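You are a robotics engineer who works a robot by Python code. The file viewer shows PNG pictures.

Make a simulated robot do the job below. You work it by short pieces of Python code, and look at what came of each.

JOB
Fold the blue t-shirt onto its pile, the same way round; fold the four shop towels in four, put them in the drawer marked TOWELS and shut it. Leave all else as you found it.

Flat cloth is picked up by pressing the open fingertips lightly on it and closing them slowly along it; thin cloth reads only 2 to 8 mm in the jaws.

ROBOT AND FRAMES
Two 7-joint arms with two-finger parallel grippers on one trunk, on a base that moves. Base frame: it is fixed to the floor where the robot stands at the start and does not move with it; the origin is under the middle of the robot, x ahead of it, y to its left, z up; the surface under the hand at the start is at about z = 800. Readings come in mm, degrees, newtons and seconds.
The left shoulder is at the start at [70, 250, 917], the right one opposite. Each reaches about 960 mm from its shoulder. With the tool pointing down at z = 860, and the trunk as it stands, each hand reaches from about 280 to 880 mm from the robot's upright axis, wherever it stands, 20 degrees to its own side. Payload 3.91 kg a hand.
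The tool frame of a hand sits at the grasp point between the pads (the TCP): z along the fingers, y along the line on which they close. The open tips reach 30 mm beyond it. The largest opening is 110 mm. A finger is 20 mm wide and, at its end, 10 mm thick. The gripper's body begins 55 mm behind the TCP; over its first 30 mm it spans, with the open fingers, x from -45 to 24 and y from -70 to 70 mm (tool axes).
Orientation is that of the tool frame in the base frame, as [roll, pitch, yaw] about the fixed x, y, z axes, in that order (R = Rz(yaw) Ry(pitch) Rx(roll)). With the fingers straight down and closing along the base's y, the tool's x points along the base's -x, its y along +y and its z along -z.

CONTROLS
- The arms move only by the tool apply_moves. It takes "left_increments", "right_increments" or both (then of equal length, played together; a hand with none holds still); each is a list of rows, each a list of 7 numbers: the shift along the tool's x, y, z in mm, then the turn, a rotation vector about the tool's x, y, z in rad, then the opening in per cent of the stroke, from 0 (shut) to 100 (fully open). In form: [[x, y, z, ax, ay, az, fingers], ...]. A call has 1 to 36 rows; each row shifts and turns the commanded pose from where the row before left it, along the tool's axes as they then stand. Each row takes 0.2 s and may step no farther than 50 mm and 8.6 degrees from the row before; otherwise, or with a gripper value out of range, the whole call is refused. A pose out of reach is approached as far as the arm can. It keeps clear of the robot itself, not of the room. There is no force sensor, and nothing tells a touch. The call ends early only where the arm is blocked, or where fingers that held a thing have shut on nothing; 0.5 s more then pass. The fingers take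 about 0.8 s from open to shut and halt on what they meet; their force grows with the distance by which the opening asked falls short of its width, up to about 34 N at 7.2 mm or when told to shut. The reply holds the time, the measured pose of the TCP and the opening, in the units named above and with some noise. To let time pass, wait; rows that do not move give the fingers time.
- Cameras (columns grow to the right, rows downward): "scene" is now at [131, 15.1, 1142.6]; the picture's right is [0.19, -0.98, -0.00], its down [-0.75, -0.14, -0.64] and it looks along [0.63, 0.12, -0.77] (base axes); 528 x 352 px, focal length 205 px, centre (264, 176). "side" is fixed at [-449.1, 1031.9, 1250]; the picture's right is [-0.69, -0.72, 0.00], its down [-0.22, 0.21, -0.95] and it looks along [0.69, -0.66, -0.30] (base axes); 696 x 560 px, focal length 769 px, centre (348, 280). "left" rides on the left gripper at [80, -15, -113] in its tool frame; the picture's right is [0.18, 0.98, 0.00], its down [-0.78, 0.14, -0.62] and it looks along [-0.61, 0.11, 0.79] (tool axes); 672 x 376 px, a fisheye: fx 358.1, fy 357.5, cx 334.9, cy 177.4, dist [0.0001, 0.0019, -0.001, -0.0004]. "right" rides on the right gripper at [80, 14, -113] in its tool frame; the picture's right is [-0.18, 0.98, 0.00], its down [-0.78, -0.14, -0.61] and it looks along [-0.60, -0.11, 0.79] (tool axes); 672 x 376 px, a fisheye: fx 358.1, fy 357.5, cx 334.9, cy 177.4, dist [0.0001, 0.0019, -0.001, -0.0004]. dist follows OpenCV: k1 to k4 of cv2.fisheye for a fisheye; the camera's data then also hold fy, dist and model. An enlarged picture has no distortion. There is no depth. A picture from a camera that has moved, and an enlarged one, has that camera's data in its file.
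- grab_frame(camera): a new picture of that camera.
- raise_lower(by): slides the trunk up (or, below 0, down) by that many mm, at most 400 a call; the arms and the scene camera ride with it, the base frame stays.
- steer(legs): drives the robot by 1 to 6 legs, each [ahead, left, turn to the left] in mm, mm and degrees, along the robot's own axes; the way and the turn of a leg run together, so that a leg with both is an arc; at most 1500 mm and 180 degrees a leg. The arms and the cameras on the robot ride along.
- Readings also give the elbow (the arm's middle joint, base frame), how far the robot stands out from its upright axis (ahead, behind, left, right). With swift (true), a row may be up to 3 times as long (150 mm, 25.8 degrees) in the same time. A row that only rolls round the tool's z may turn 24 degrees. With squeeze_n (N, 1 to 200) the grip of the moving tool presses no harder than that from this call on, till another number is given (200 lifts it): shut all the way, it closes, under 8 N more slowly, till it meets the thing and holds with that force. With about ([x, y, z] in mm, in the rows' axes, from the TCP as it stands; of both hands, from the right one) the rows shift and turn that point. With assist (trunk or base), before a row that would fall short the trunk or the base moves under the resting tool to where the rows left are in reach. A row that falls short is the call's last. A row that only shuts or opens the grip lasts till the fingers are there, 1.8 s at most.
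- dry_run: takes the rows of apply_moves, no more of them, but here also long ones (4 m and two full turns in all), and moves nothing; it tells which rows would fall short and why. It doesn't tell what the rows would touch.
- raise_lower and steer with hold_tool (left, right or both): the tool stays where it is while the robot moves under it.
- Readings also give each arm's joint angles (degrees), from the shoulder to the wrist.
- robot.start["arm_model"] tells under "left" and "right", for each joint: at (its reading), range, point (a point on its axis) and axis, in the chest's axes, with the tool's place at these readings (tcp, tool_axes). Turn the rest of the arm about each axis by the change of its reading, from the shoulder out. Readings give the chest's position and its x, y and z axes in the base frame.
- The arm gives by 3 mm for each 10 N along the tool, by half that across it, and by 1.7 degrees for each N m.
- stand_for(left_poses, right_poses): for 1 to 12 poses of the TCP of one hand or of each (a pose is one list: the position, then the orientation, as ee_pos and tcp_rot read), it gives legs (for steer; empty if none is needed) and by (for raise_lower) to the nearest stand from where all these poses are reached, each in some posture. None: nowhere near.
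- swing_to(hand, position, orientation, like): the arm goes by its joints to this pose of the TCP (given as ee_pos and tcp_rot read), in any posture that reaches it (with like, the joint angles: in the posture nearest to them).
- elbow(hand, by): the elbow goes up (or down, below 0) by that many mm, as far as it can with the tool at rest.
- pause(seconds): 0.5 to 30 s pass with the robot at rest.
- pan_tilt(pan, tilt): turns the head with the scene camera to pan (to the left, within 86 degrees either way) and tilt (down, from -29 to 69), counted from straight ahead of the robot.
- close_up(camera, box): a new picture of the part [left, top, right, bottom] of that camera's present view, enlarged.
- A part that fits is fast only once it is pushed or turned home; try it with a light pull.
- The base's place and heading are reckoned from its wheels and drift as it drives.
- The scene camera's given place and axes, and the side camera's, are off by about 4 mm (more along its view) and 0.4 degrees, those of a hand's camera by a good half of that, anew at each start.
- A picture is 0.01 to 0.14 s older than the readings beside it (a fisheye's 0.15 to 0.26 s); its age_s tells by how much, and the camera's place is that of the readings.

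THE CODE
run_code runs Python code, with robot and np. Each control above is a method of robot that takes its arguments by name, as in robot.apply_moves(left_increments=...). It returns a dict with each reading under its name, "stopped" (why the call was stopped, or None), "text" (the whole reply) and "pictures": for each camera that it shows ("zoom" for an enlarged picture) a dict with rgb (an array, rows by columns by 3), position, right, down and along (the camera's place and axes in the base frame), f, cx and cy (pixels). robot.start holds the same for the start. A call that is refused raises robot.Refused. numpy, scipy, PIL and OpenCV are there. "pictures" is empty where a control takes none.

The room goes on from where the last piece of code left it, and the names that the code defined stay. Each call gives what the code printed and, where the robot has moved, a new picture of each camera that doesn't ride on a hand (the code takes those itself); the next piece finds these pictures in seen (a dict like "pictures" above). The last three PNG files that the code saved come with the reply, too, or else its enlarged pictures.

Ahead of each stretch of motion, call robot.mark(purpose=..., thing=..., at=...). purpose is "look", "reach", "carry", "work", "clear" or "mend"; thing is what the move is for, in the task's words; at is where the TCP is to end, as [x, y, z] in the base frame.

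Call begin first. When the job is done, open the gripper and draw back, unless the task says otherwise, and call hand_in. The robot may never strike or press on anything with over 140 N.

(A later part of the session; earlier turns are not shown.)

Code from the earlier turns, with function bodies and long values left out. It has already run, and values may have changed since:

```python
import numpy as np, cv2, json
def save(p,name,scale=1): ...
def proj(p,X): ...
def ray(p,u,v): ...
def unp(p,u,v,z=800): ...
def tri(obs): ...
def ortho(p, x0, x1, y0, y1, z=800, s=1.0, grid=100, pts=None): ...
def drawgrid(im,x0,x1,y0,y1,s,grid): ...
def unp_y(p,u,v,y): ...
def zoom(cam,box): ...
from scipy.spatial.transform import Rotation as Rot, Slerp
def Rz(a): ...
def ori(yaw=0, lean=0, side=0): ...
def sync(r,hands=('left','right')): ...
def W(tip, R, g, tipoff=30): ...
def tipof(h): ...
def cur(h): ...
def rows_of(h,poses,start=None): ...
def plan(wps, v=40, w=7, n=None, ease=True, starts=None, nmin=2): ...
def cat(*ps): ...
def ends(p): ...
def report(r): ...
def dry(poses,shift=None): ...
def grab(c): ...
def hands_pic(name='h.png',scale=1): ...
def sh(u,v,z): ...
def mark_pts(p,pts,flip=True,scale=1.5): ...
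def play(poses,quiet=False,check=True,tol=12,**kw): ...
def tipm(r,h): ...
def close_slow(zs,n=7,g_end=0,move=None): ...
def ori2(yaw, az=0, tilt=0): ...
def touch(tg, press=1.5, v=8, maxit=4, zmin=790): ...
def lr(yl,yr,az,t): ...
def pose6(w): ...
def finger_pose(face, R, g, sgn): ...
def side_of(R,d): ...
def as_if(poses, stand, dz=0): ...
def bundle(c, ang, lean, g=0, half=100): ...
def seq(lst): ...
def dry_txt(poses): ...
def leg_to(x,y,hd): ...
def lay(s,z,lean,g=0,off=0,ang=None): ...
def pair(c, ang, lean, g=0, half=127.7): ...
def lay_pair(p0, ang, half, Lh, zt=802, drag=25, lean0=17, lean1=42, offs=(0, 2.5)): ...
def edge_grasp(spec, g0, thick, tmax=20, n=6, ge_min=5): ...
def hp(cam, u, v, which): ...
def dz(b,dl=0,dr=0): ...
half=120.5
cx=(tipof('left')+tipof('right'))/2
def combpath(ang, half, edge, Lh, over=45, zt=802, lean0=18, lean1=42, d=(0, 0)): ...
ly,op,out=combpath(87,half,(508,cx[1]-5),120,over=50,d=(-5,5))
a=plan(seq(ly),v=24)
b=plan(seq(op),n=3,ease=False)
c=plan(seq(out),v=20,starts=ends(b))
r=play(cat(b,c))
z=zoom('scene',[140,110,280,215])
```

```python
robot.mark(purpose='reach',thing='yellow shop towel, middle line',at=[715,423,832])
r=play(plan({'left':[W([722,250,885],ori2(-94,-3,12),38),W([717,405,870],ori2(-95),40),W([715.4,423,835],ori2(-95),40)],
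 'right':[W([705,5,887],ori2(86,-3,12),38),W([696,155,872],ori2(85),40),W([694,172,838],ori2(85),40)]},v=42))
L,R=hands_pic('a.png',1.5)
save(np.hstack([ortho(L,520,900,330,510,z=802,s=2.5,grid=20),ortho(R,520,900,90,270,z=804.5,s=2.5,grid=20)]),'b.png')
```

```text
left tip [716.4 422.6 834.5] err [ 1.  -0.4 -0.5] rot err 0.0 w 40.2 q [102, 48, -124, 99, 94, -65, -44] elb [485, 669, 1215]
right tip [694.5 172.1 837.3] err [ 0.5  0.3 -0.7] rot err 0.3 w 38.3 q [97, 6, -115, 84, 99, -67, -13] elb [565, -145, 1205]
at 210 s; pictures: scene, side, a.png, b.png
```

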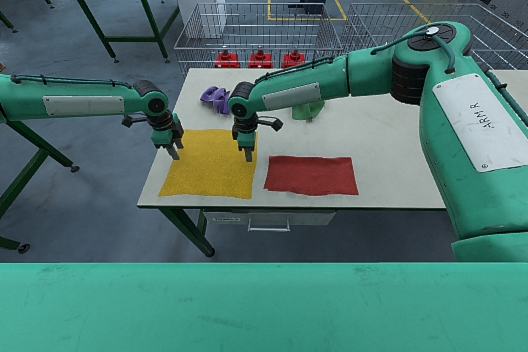

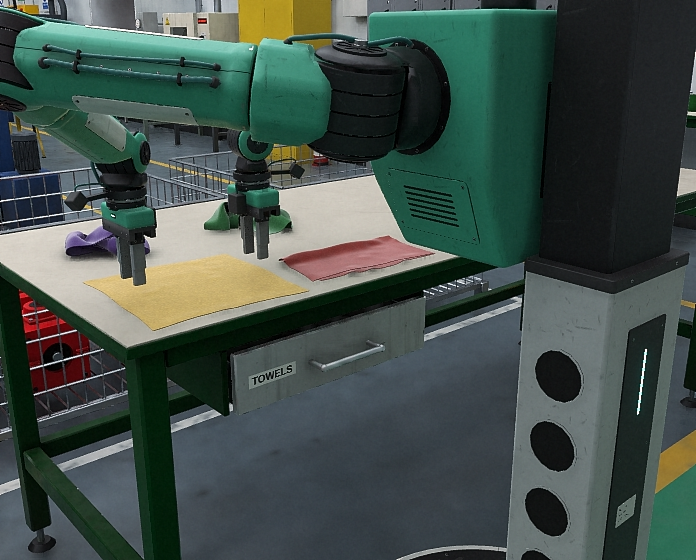

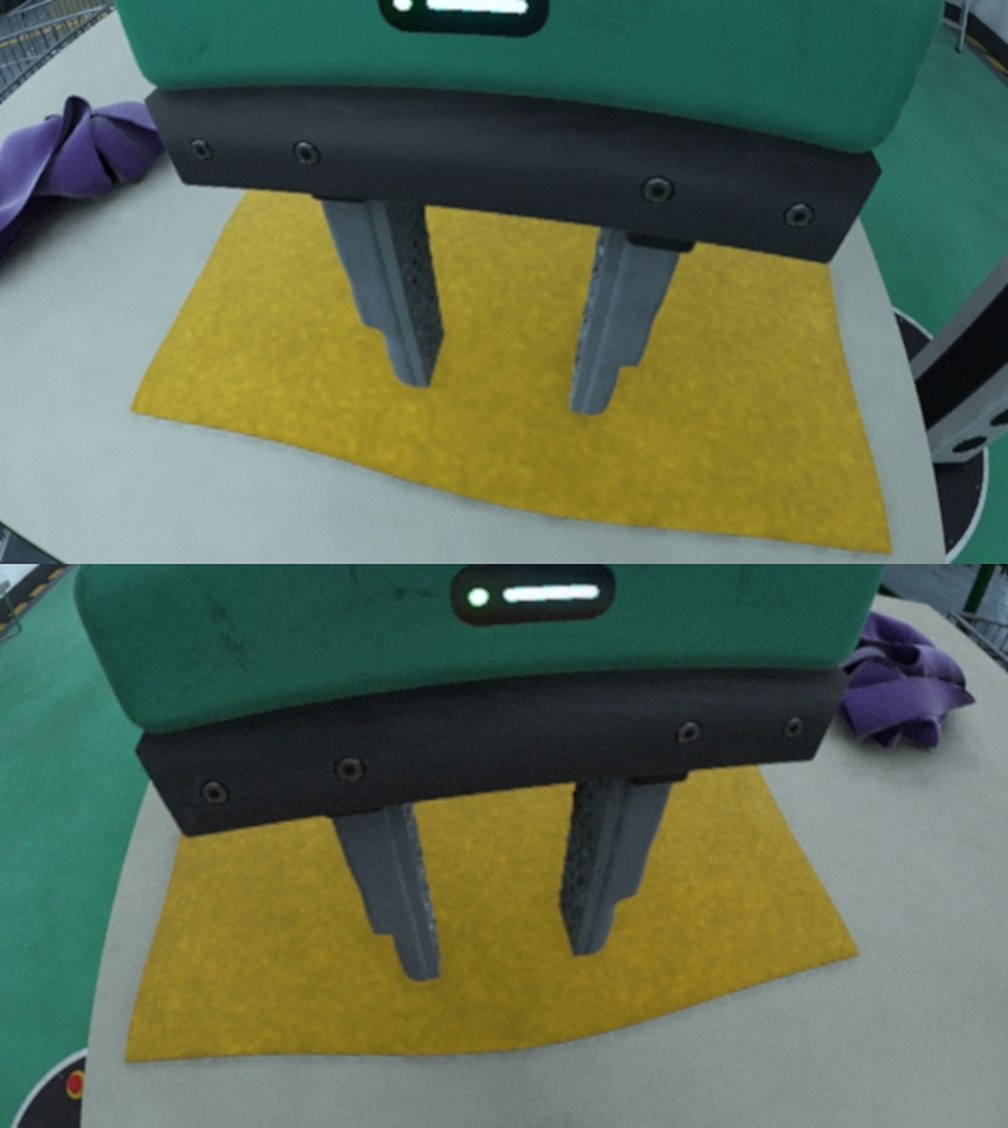

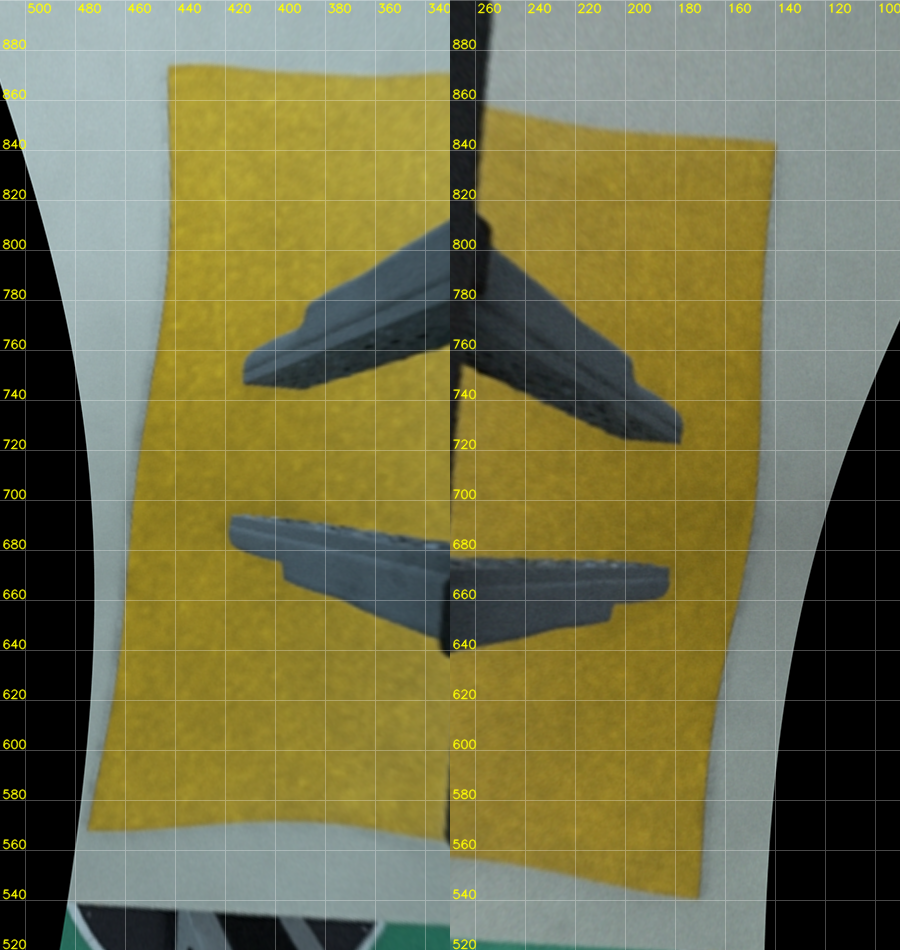

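```python
def need_hold(r,hs,lo=1.2):
    for h in hs:
        if r[h+'_gripper_width']<lo: raise RuntimeError(h+' holds nothing')
c=touch({'left':(717.5,429,801.5,ori2(-95.5),42),'right':(693,173,804,ori2(84.5),42)},v=12)
robot.mark(purpose='work',thing='yellow shop towel, fold in half',at=[700,440,835])
r=play(close_slow({h:c[h]-1.8 for h in c},n=7));need_hold(r,c)
half=np.linalg.norm(tipof('left')[:2]-tipof('right')[:2])/2
ly,op,out=combpath(87,half,(524,303),132,over=45)
up=[pair([698,301,860],84.5,3,0,half),pair([650,303,935],85,9,0,half),pair([540,305,960],86,15,0,half),pair([462,306,940],87,19,0,half)]
a=plan(seq(up+ly),v=30)
r=play(a)
L,R=hands_pic('a.png',1.5)
z=zoom('scene',[130,110,290,217])
save(ortho(z,480,800,100,520,z=804,s=2.4,grid=50),'c.png')
save(zoom('side',[80,220,340,370]),'b.png',1.5)
```

```text
left tip [718.3 428.4 801. ] err [ 0.7 -0.6  1. ] rot err 0.1 w 40.2 q [98, 48, -124, 97, 92, -62, -45] elb [490, 666, 1198]
right tip [694.4 173.1 804.8] err [1.4 0.3 2.3] rot err 0.3 w 41.3 q [94, 5, -117, 82, 98, -64, -12] elb [567, -137, 1187]
left tip [719.2 428.5 800.9] err [ 1.5 -0.5  1.7] rot err 0.4 w 2.2 q [98, 48, -124, 97, 92, -62, -45] elb [490, 666, 1197]
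right tip [693.7 173.2 804.6] err [0.7 0.4 1.6] rot err 0.3 w 2.4 q [94, 5, -117, 82, 98, -64, -13] elb [567, -138, 1186]
left tip [708.7 422.2 811.8] err [ 1.2  0.1 -1.2] rot err 0.2 w 2.2 q [88, 30, -120, 62, 123, -100, -65] elb [557, 567, 1146]
right tip [694.6 165.7 814.3] err [ 0.6  0.5 -1.2] rot err 0.3 w 2.4 q [81, -6, -109, 39, 127, -102, -47] elb [561, -62, 1097]
at 221 s; pictures: scene, side, a.png, c.png, b.png
```

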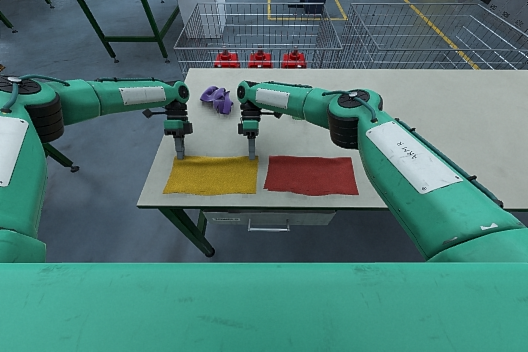

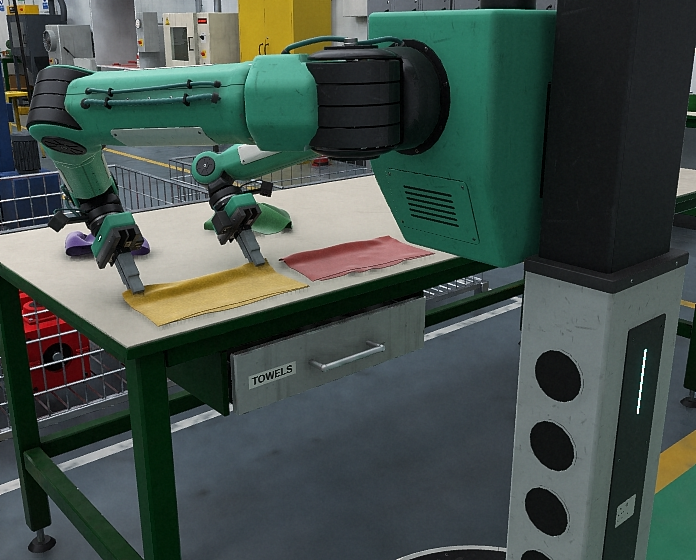

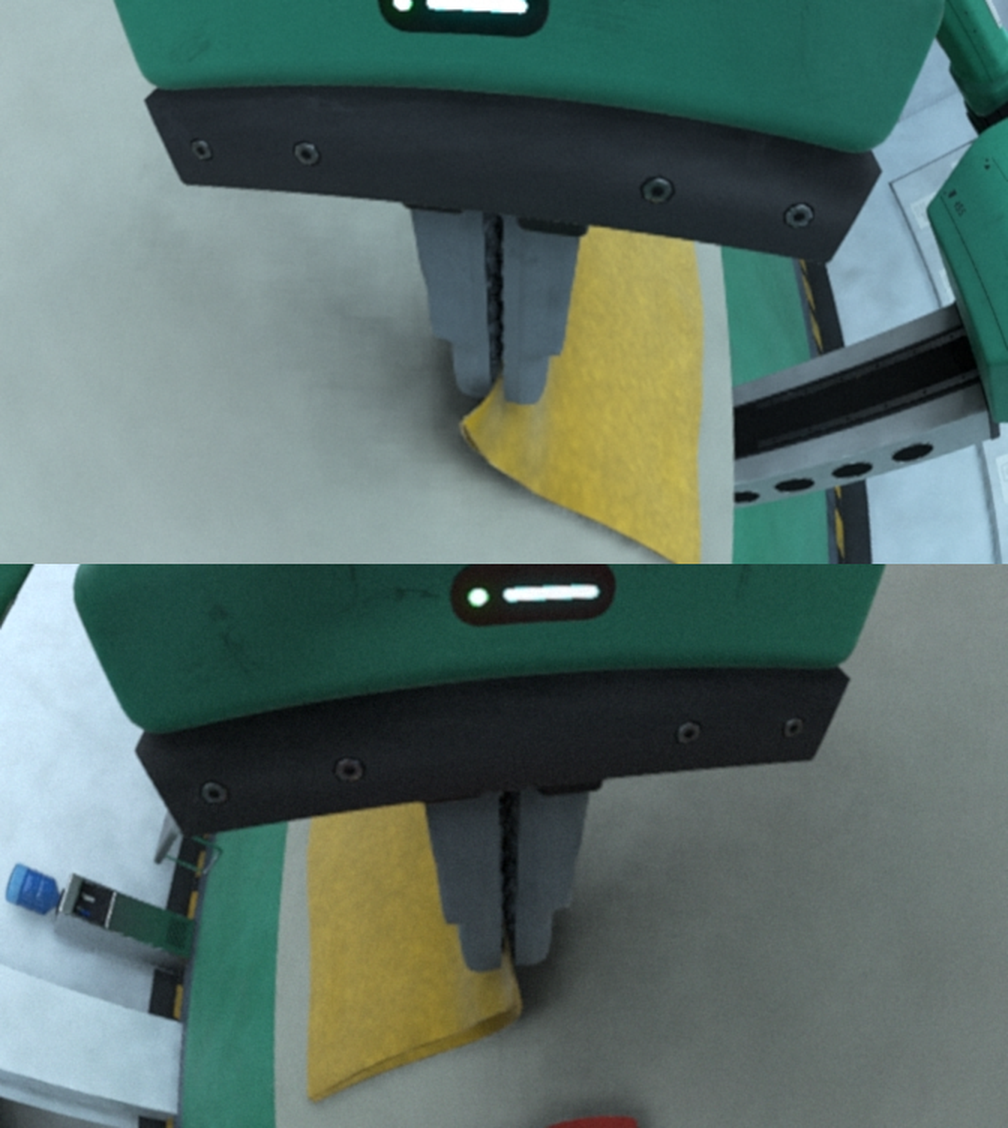

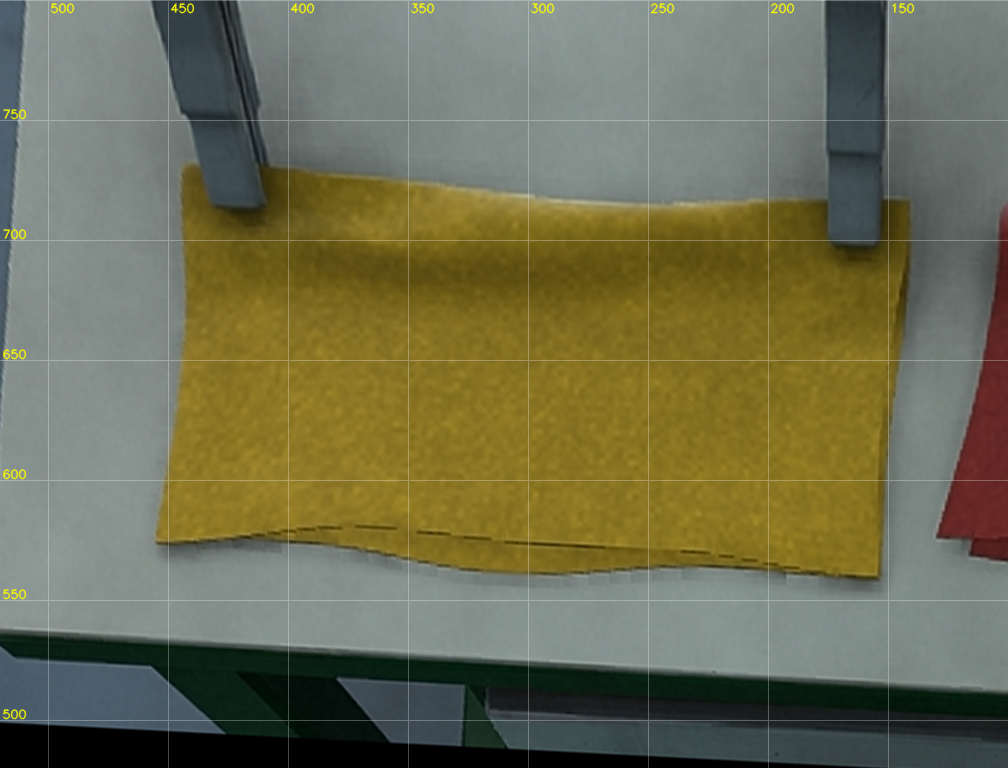

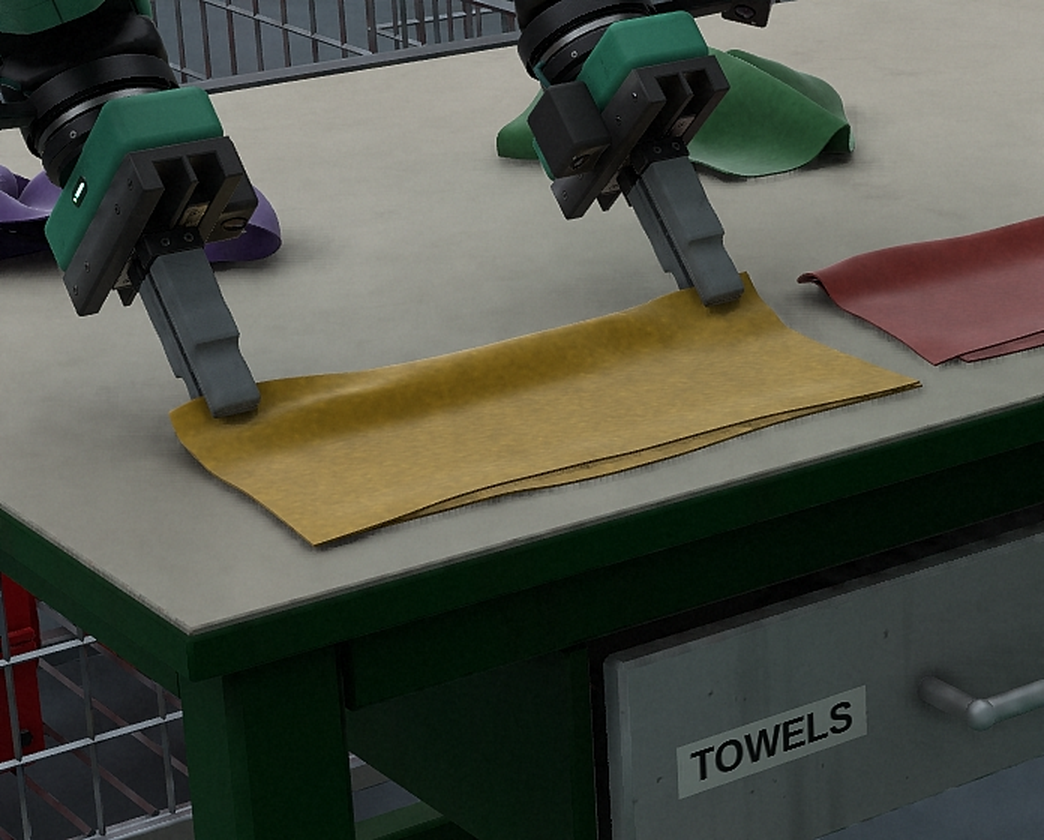

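```python
b=plan(seq(op),n=3,ease=False);c=plan(seq(out),v=20,starts=ends(b))
robot.mark(purpose='clear',thing='yellow shop towel, folded in half',at=c['left'][-1][0].tolist())
r=play(cat(b,c))
zh=zoom('scene',[190,185,346,255]);save(zh,'a.png',2)
zs=zoom('side',[215,290,445,425]);save(zs,'b.png',1.5)
z=zoom('scene',[150,120,370,220]);Zrow=z
save(ortho(z,480,800,-220,520,z=804,s=1.7,grid=50),'c.png')
```

```text
left tip [745.6 419.8 875.7] err [ 0.2 -0.2 -1.3] rot err 0.4 w 34.3 q [98, 36, -118, 72, 117, -91, -60] elb [537, 601, 1202]
right tip [732.5 163.2 878.7] err [ 0.6  0.  -0.8] rot err 0.3 w 32.4 q [92, -1, -110, 53, 123, -91, -40] elb [569, -99, 1171]
at 223 s; pictures: scene, side, a.png, b.png, c.png
```

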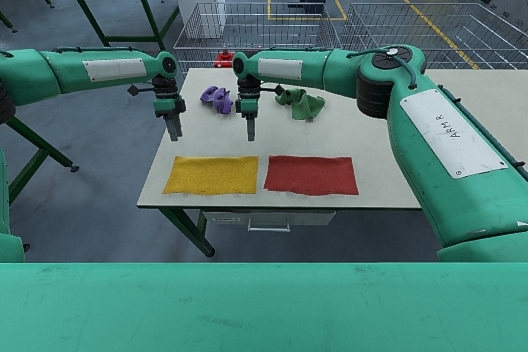

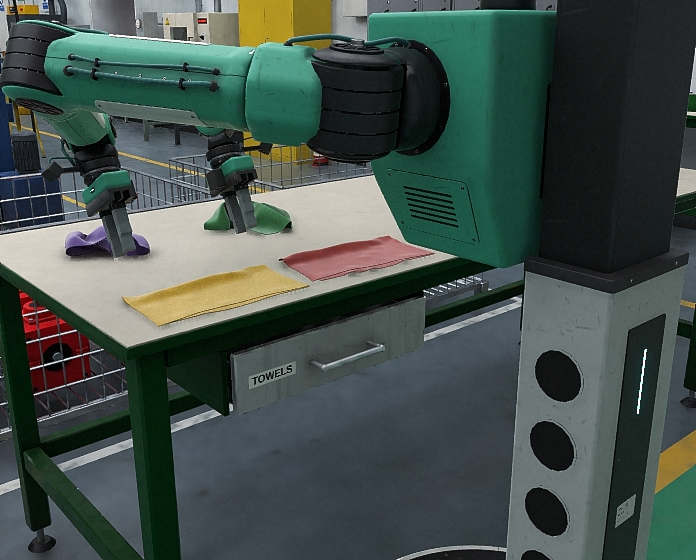

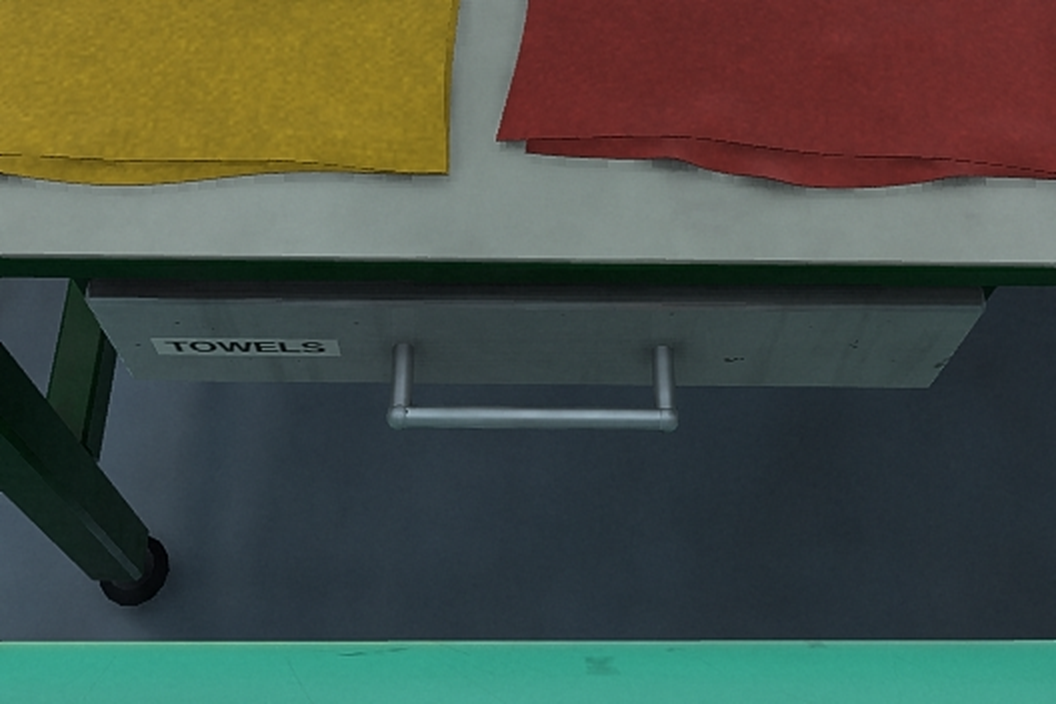

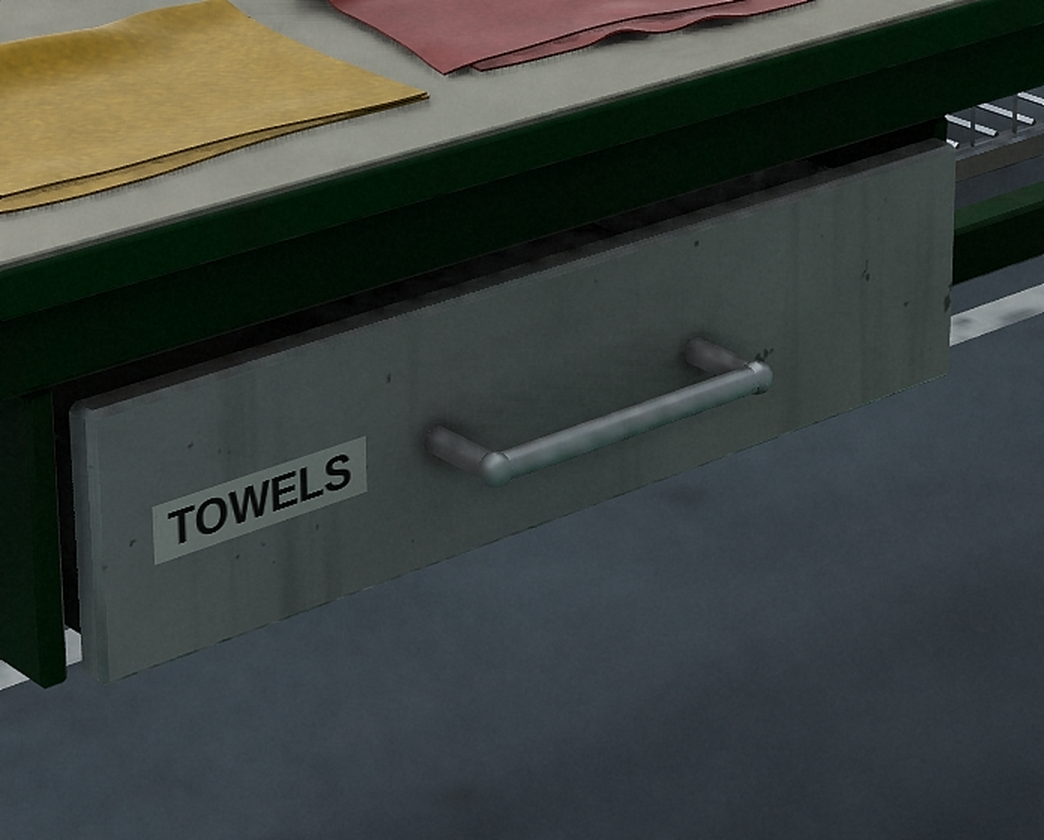

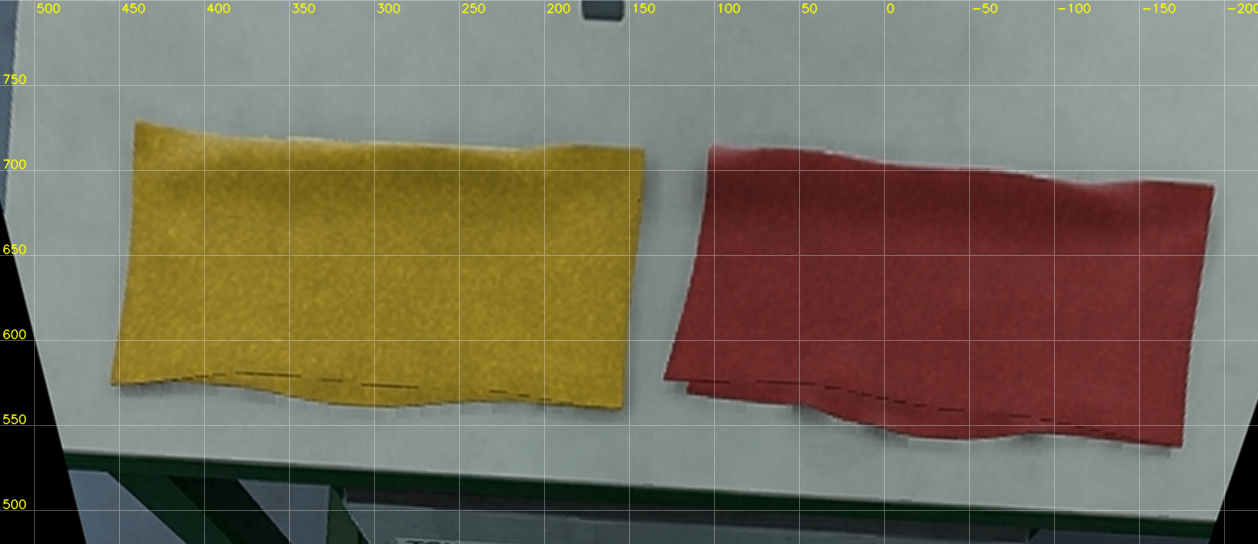

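```python
from scipy.optimize import least_squares
sdn=grab('side');scn=grab('scene')
zsw=zoom('side',[100,220,460,380])
ties=[(unp(zh,447/2,174/2,803),zs,428/1.5,96/1.5),(unp(zh,497/2,141/2,803),zs,443/1.5,74/1.5),
      (np.array([574,455,803.]),sdn,159.5,325.5),(np.array([537,-175,803.]),sdn,435,252.5),(unp(scn,137,206,801),sdn,126,348.5)]
def adj(p,x):
    q=dict(p);Rm=Rot.from_rotvec(x[:3]/1000)
    for k in('right','down','along'): q[k]=Rm.apply(p[k])
    q['position']=p['position']+x[3:];return q
def f(x): return np.r_[np.concatenate([(proj(adj(p,x),X)-[u,v])*769/p['f'] for X,p,u,v in ties]),x[:3]/10,x[3:]/15]
SX=least_squares(f,np.zeros(6)).x;print(SX.round(1),f(SX).round(1))
zs2=adj(zs,SX)
DP={}
for n,a,b in [('hL',(397,416),(495,467)),('hR',(668,419),(760,375)),('pL',(404,350),(437,440)),('pR',(663,352),(695,352)),('TL',(88,298),(92,410)),('TR',(984,304),(953,147)),('BL',(133,380),(108,682)),('BR',(930,387),(947,374))]:
    X,e=tri([(zh,a[0]/2,a[1]/2),(zs2,b[0]/1.5,b[1]/1.5)]);DP[n]=X;print(n,X.round(1),np.round(e,1))
print(unp(zh,10/2,256/2,801),unp(zh,1050/2,266/2,801))
```

```text
[  7.5   2.3  -3.8   6.5 -18.3  -3.5] [-0.9 -0.1 -0.1 -0.3 -2.5  1.4  0.8  0.5  2.6 -1.4  0.8  0.2 -0.4  0.4
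 -1.2 -0.2]
hL [486.6 185.6 675.8] [1.1 1.1]
hR [478.4  44.7 674.9] [0.7 0.7]
pL [524.1 182.  673.9] [0.4 0.4]
pR [516.5  43.3 673.1] [0.2 0.2]
TL [536.6 337.7 731.1] [0.9 0.9]
TR [ 512.3 -114.9  726.9] [0.3 0.3]
BL [534.5 338.8 621.2] [1.1 1.1]
BR [ 509.7 -114.1  618. ] [0.9 0.9]
[528.34613146 355.82199711 801.        ] [ 498.74082443 -120.10409487  801.        ]
at 223 s; pictures: 473_zoom.png
```

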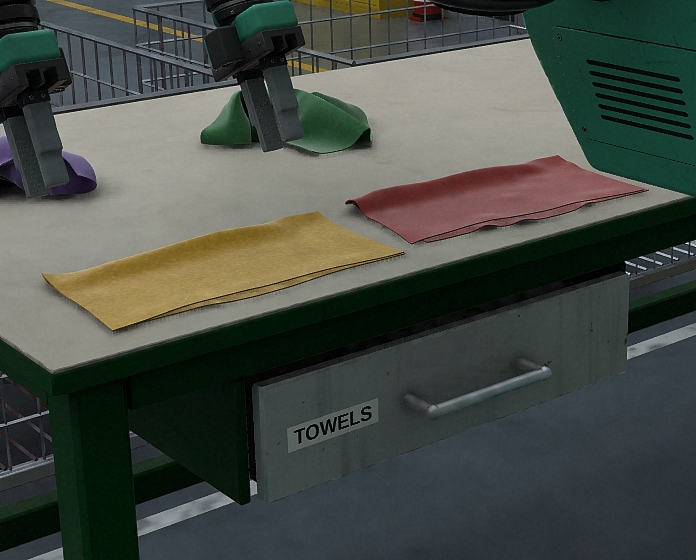

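```python
bar=(DP['hL']+DP['hR'])/2;uD=np.array([np.cos(np.radians(-3.2)),np.sin(np.radians(-3.2)),0]);vD=np.array([-uD[1],uD[0],0])
Rh=ori2(86.8,176.8,43);ax=Rh.apply([0,0,1])
path=[W([560,135,890],ori2(86.8,176.8,5),34),W([465,120,820],ori2(86.8,176.8,28),34),W(bar-ax*45,Rh,34)]
stp=(46,156,-3)
dry(as_if({'right':path+[W(bar+ax*16,Rh,34),W(bar+ax*16-uD*130,Rh,0),W(bar+ax*16-uD*255,Rh,0),W(bar-ax*50-uD*255,Rh,30),W([400,0,880],ori2(40,176,10),30)]},stp))
```

```text
right hand would fall short: row 8 (row 8: the arm would meet the robot's body; short by 245.0 mm and 44.0 degrees; another posture of the arm reaches the last pose; with assist the robot looks for a place from which the rows are in reach)
at 223 s; pictures: scene, side
```

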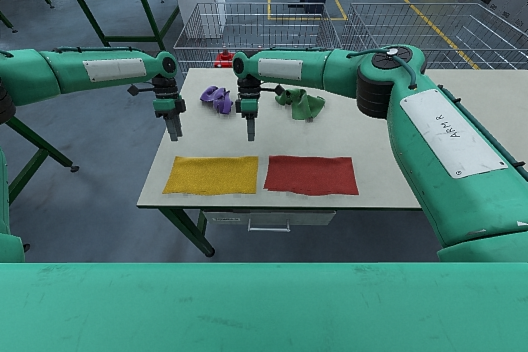

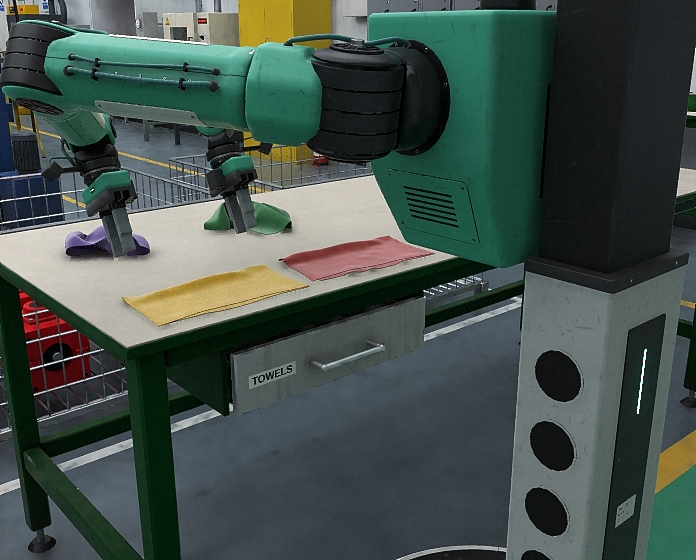

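```python
robot.mark(purpose='reach',thing='drawer marked TOWELS, handle',at=W(bar+ax*16,Rh,34)[0].tolist())
r=robot.steer(legs=[[-65,0,0]]);sync(r);print(r['robot x, y, heading'])
lpath=[W([660,370,880],ori2(-70,-3,15),45),W([650,320,875],ori2(-30,-3,5),55),W([647,298,870],ori2(-3),60)]
r=play(plan({'right':path,'left':lpath},v=38,w=7.5))
L,R=hands_pic('a.png',1.5)
print(tipof('right'))
im=mark_pts(R,[DP[k] for k in('hL','hR','pL','pR')]+[bar]);save(im,'b.png')
```

```text
[46.7, 154.0, -3.0]
left tip [645.7 297.9 870.4] err [-1.2 -0.1  0.4] rot err 0.2 w 60.2 q [108, 32, -127, 100, 102, -62, 60] elb [475, 581, 1264]
right tip [451.9 117.3 708.5] err [-0.   0.4  0.2] rot err 0.1 w 32.4 q [78, 2, -136, 120, 22, -93, 51] elb [492, -123, 1066]
[451.86617931 116.89528331 708.26525478]
at 229 s; pictures: scene, side, a.png, b.png
```

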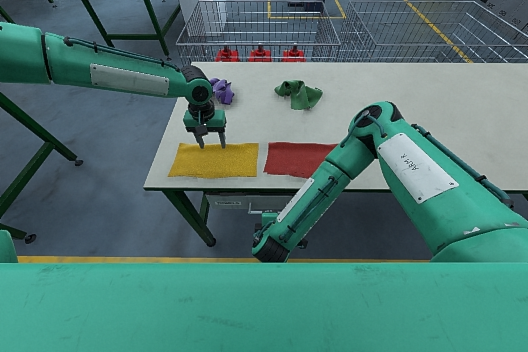

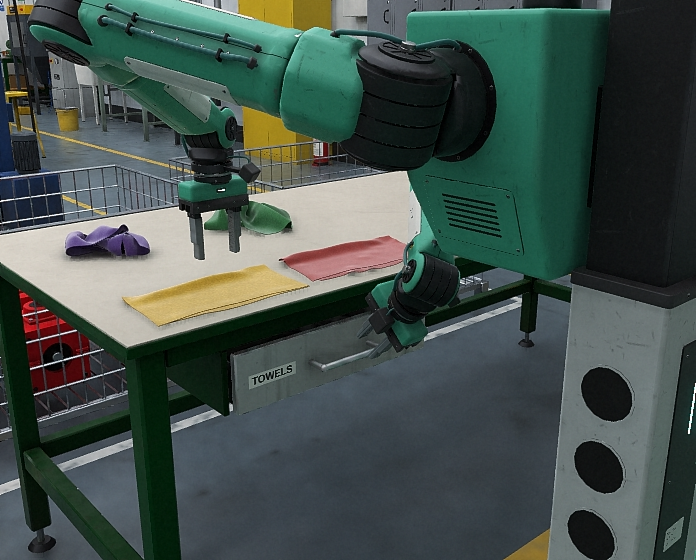

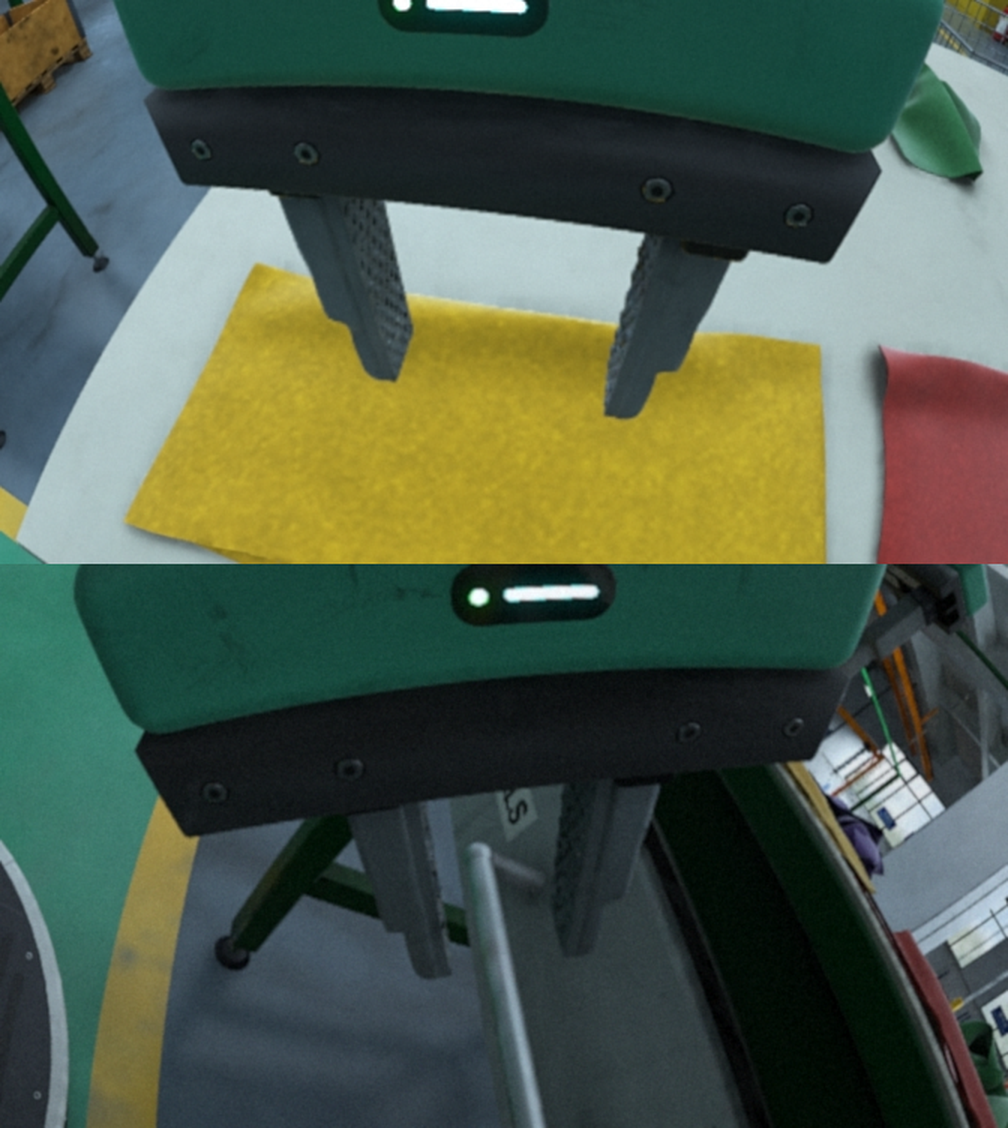

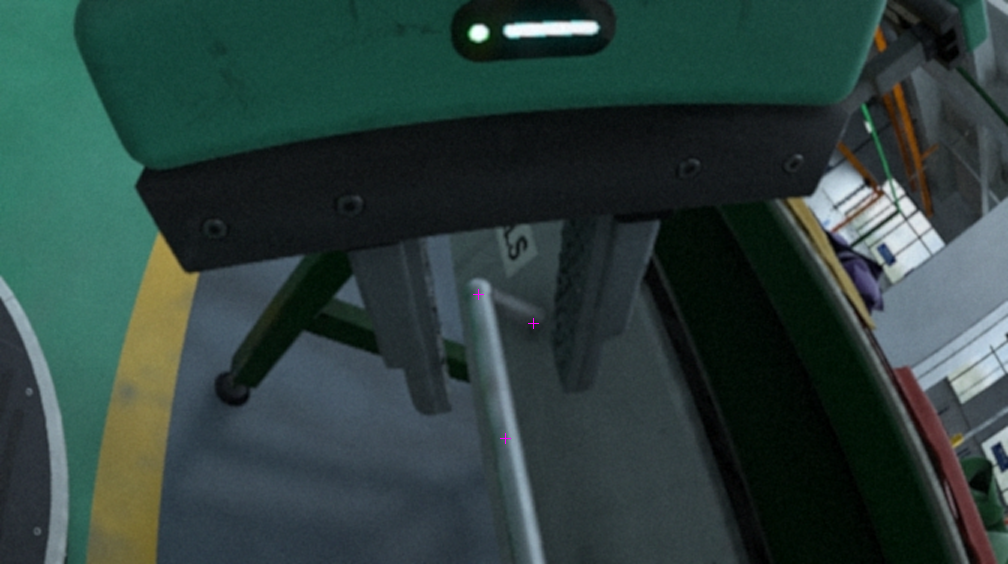

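```python
g0=bar+ax*17
a=plan({'right':[W(g0,Rh,34)]},v=18)
r=play(cat(a,{'right':[W(g0,Rh,0)]}))
robot.mark(purpose='work',thing='drawer marked TOWELS, pull open',at=W(g0-uD*255,Rh,0)[0].tolist())
r=play(plan({'right':[W(g0-uD*40,Rh,0)]},v=12))
R=grab('right');save(R['rgb'][::-1,::-1].copy(),'a.png',1.5)
```

```text
left tip [645.6 297.7 870.4] err [-1.3 -0.3  0.4] rot err 0.2 w 60.2 q [108, 32, -127, 100, 102, -62, 60] elb [475, 581, 1264]
right tip [495.1 114.1 664.5] err [ 0.9 -0.5  1.5] rot err 0.2 w 11.6 q [67, 12, -127, 111, 12, -88, 37] elb [459, -183, 1000]
left tip [645.5 297.8 870.5] err [-1.4 -0.2  0.5] rot err 0.2 w 60.2 q [108, 32, -127, 100, 102, -62, 60] elb [475, 581, 1264]
right tip [456.8 116.3 664.5] err [ 2.4 -0.4  1.3] rot err 0.7 w 11.6 q [64, 11, -128, 114, 10, -93, 39] elb [451, -177, 981]
at 232 s; pictures: scene, side, a.png
```

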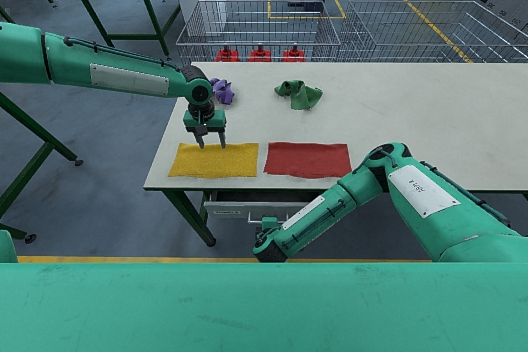

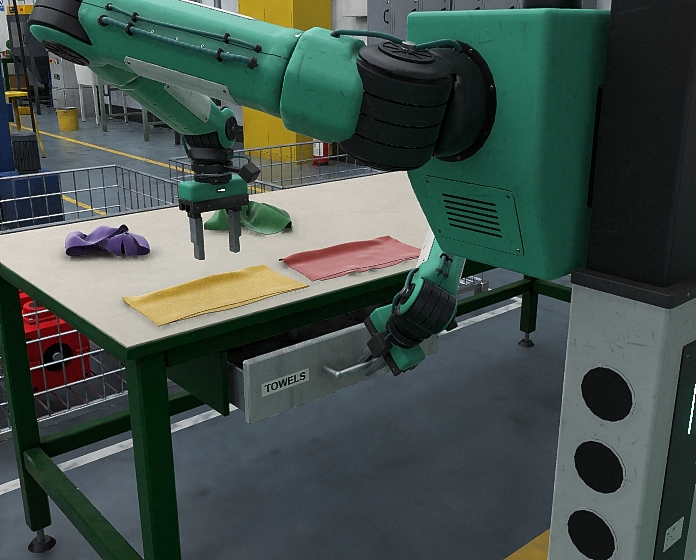

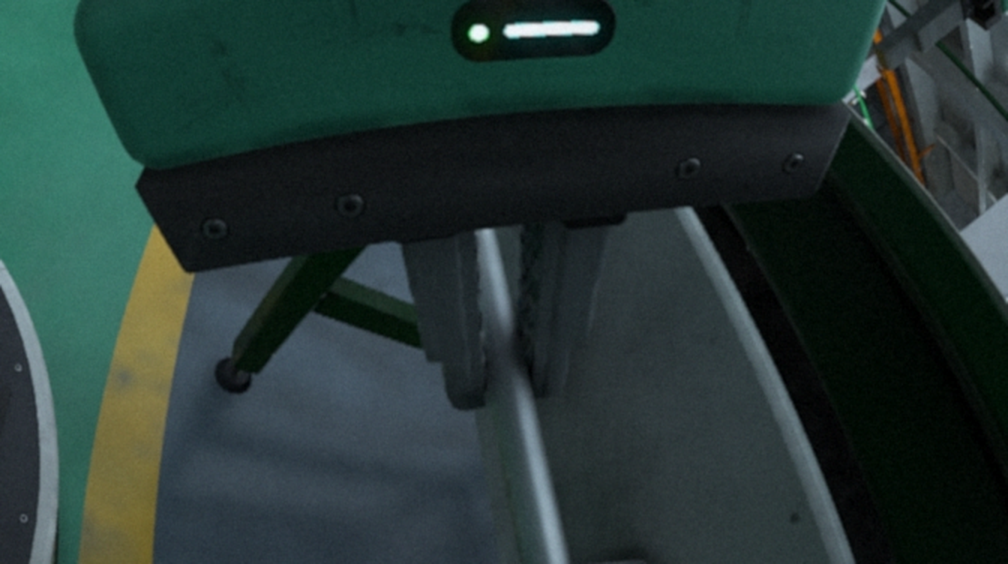

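```python
r=play(plan({'right':[W(g0-uD*180+[0,0,1],Rh,0)]},v=25),tol=6)
if r['right_elbow'][2]>850:
    r=play(plan({'right':[W(g0-uD*255+[0,0,1],Rh,0)]},v=15),tol=6)
save(zoom('side',[200,270,560,520]),'a.png',1.5)
save(zoom('scene',[160,165,370,305]),'b.png',2)
```

```text
left tip [645.8 298.1 870.4] err [-1.1  0.2  0.4] rot err 0.2 w 60.2 q [108, 32, -126, 100, 102, -62, 60] elb [475, 581, 1264]
right tip [316.1 124.7 663.8] err [ 1.6  0.2 -0.3] rot err 0.5 w 11.6 q [52, 4, -134, 121, 4, -112, 46] elb [410, -129, 909]
left tip [645.7 297.5 870.4] err [-1.2 -0.5  0.4] rot err 0.2 w 60.2 q [108, 32, -126, 100, 102, -62, 60] elb [475, 580, 1263]
right tip [241.4 127.3 663.4] err [ 1.7 -1.3 -0.8] rot err 0.7 w 11.6 q [-15, 22, -80, 121, -54, -88, -12] elb [1, -223, 800]
at 238 s; pictures: scene, side, a.png, b.png
```

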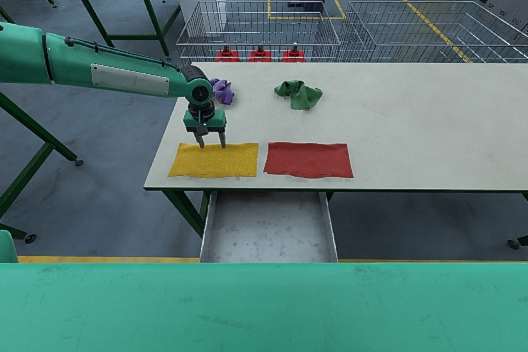

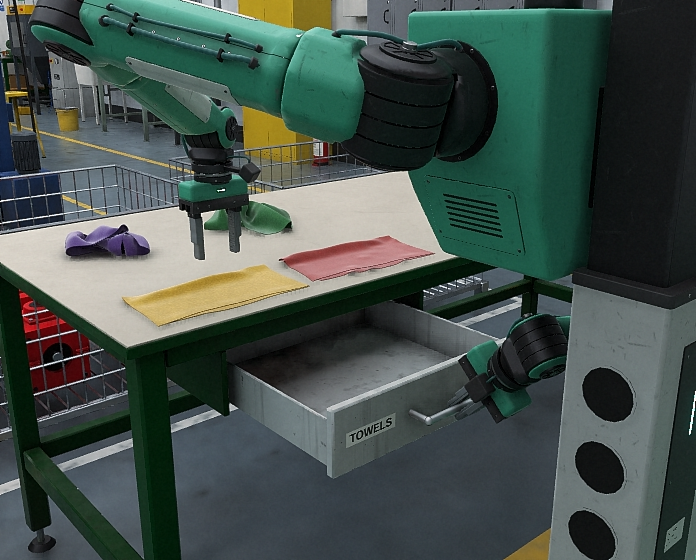

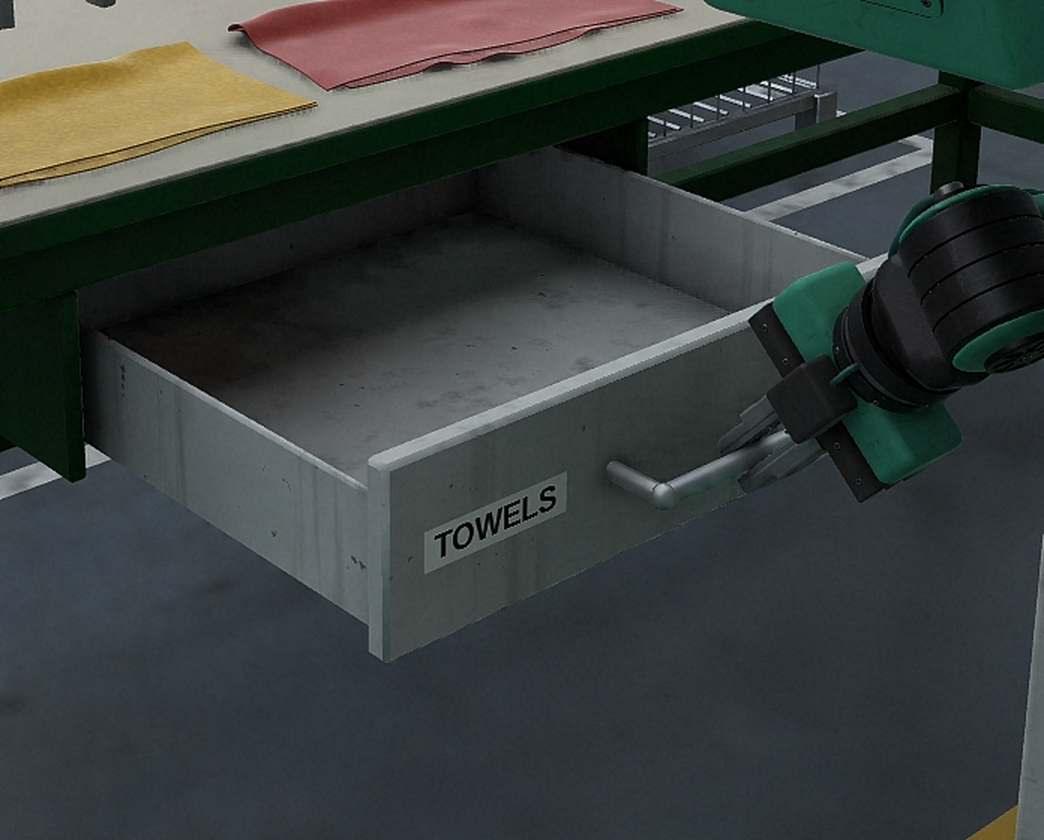

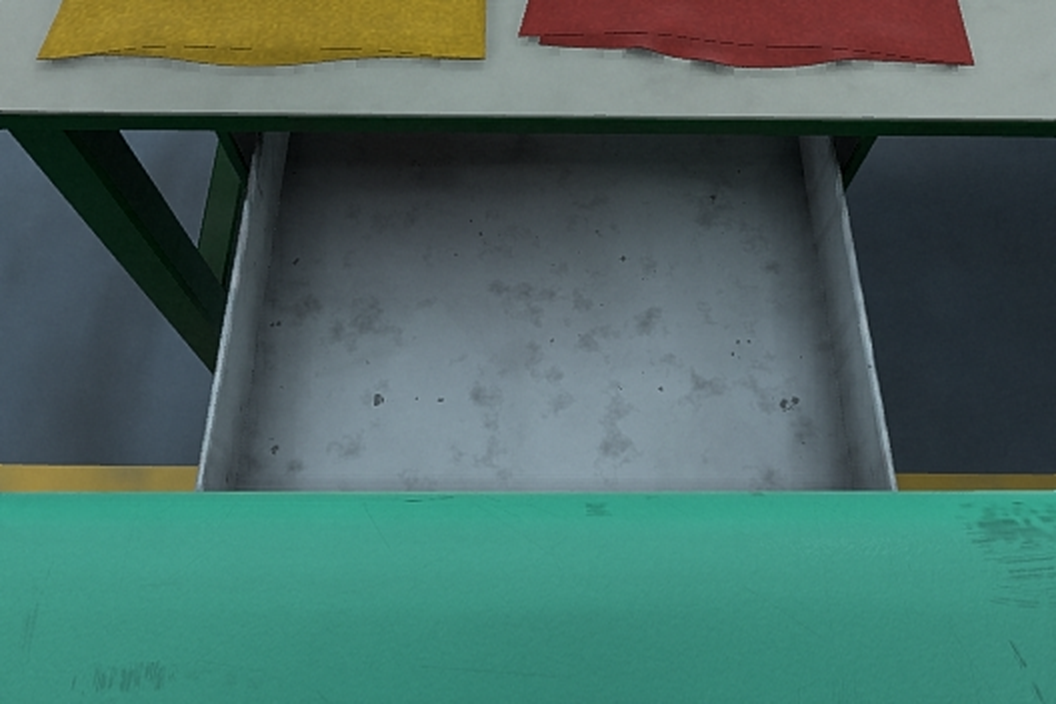

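```python
zd=zoom('scene',[160,165,370,305]);zs=adj(zoom('side',[200,270,560,520]),SX)
def unp_plane(p,u,v,n,X0):
    d=ray(p,u,v);return p['position']+d*((np.array(X0)-p['position'])@n)/(d@n)
# left wall's outer face from the two views
for zz in (705,712,718): print(zz,unp(zd,200/2,488/2,zz).round(),unp(zd,893/2,488/2,zz).round(),unp(zs,366/1.5,486/1.5,zz).round(),unp(zs,108/1.5,336/1.5,zz).round(),unp(zs,860/1.5,258/1.5,zz).round())
for zz in (622,630,638): print(zz,unp(zd,236/2,488/2,zz).round(),unp(zd,855/2,488/2,zz).round(),unp(zs,472/1.5,212/1.5,zz).round(),unp(zs,725/1.5,308/1.5,zz).round())
print(unp(zs,375/1.5,460/1.5,730))
g1=g0-uD*255
robot.mark(purpose='clear',thing='drawer marked TOWELS, handle',at=[400,-90,890])
a={'right':[W(g1+[0,0,1],Rh,32)]}
b=plan({'right':[W(g1-ax*52,Rh,34),W([215,70,770],ori2(80,176,32),40),W([310,-60,800],ori2(55,176,12),50),W([410,-90,870],ori2(30,176,3),58)]},v=32,starts=ends(a))
r=play(cat(a,b))
```

```text
705 [316. 340. 705.] [294. -88. 705.] [307. 342. 705.] [546. 328. 705.] [311. -82. 705.]
712 [315. 338. 712.] [292. -85. 712.] [297. 351. 712.] [533. 337. 712.] [301. -68. 712.]
718 [313. 337. 718.] [291. -83. 718.] [289. 358. 718.] [522. 344. 718.] [293. -56. 718.]
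622 [332. 339. 622.] [310. -90. 622.] [ 688. -113.  622.] [ 438. -110.  622.]
630 [331. 337. 630.] [308. -87. 630.] [674. -98. 630.] [426. -95. 630.]
638 [329. 335. 638.] [307. -85. 638.] [659. -84. 638.] [415. -81. 638.]
[288.79061733 351.89788574 730.        ]
right hand would fall short: row 6, 7, 8, 9, 10, 11, 12, 13, 14, 15, 16, 17 (row 6: the arm would meet the robot's body; short by 33.0 mm and 4.0 degrees; another posture of the arm reaches the last pose; with assist the robot looks for a place from which the rows are in reach)
Traceback (most recent call last):
  File "code76", line 13, in <module>
    r=play(cat(a,b))
  File "code10", line 10, in play
    if 'every row is in reach' not in d['text']: print(d['text']);raise RuntimeError('dry run failed')
                                                                  ^^^^^^^^^^^^^^^^^^^^^^^^^^^^^^^^^^^^
RuntimeError: dry run failed
at 238 s; pictures: scene, side, 495_zoom.png, 496_zoom.png
```

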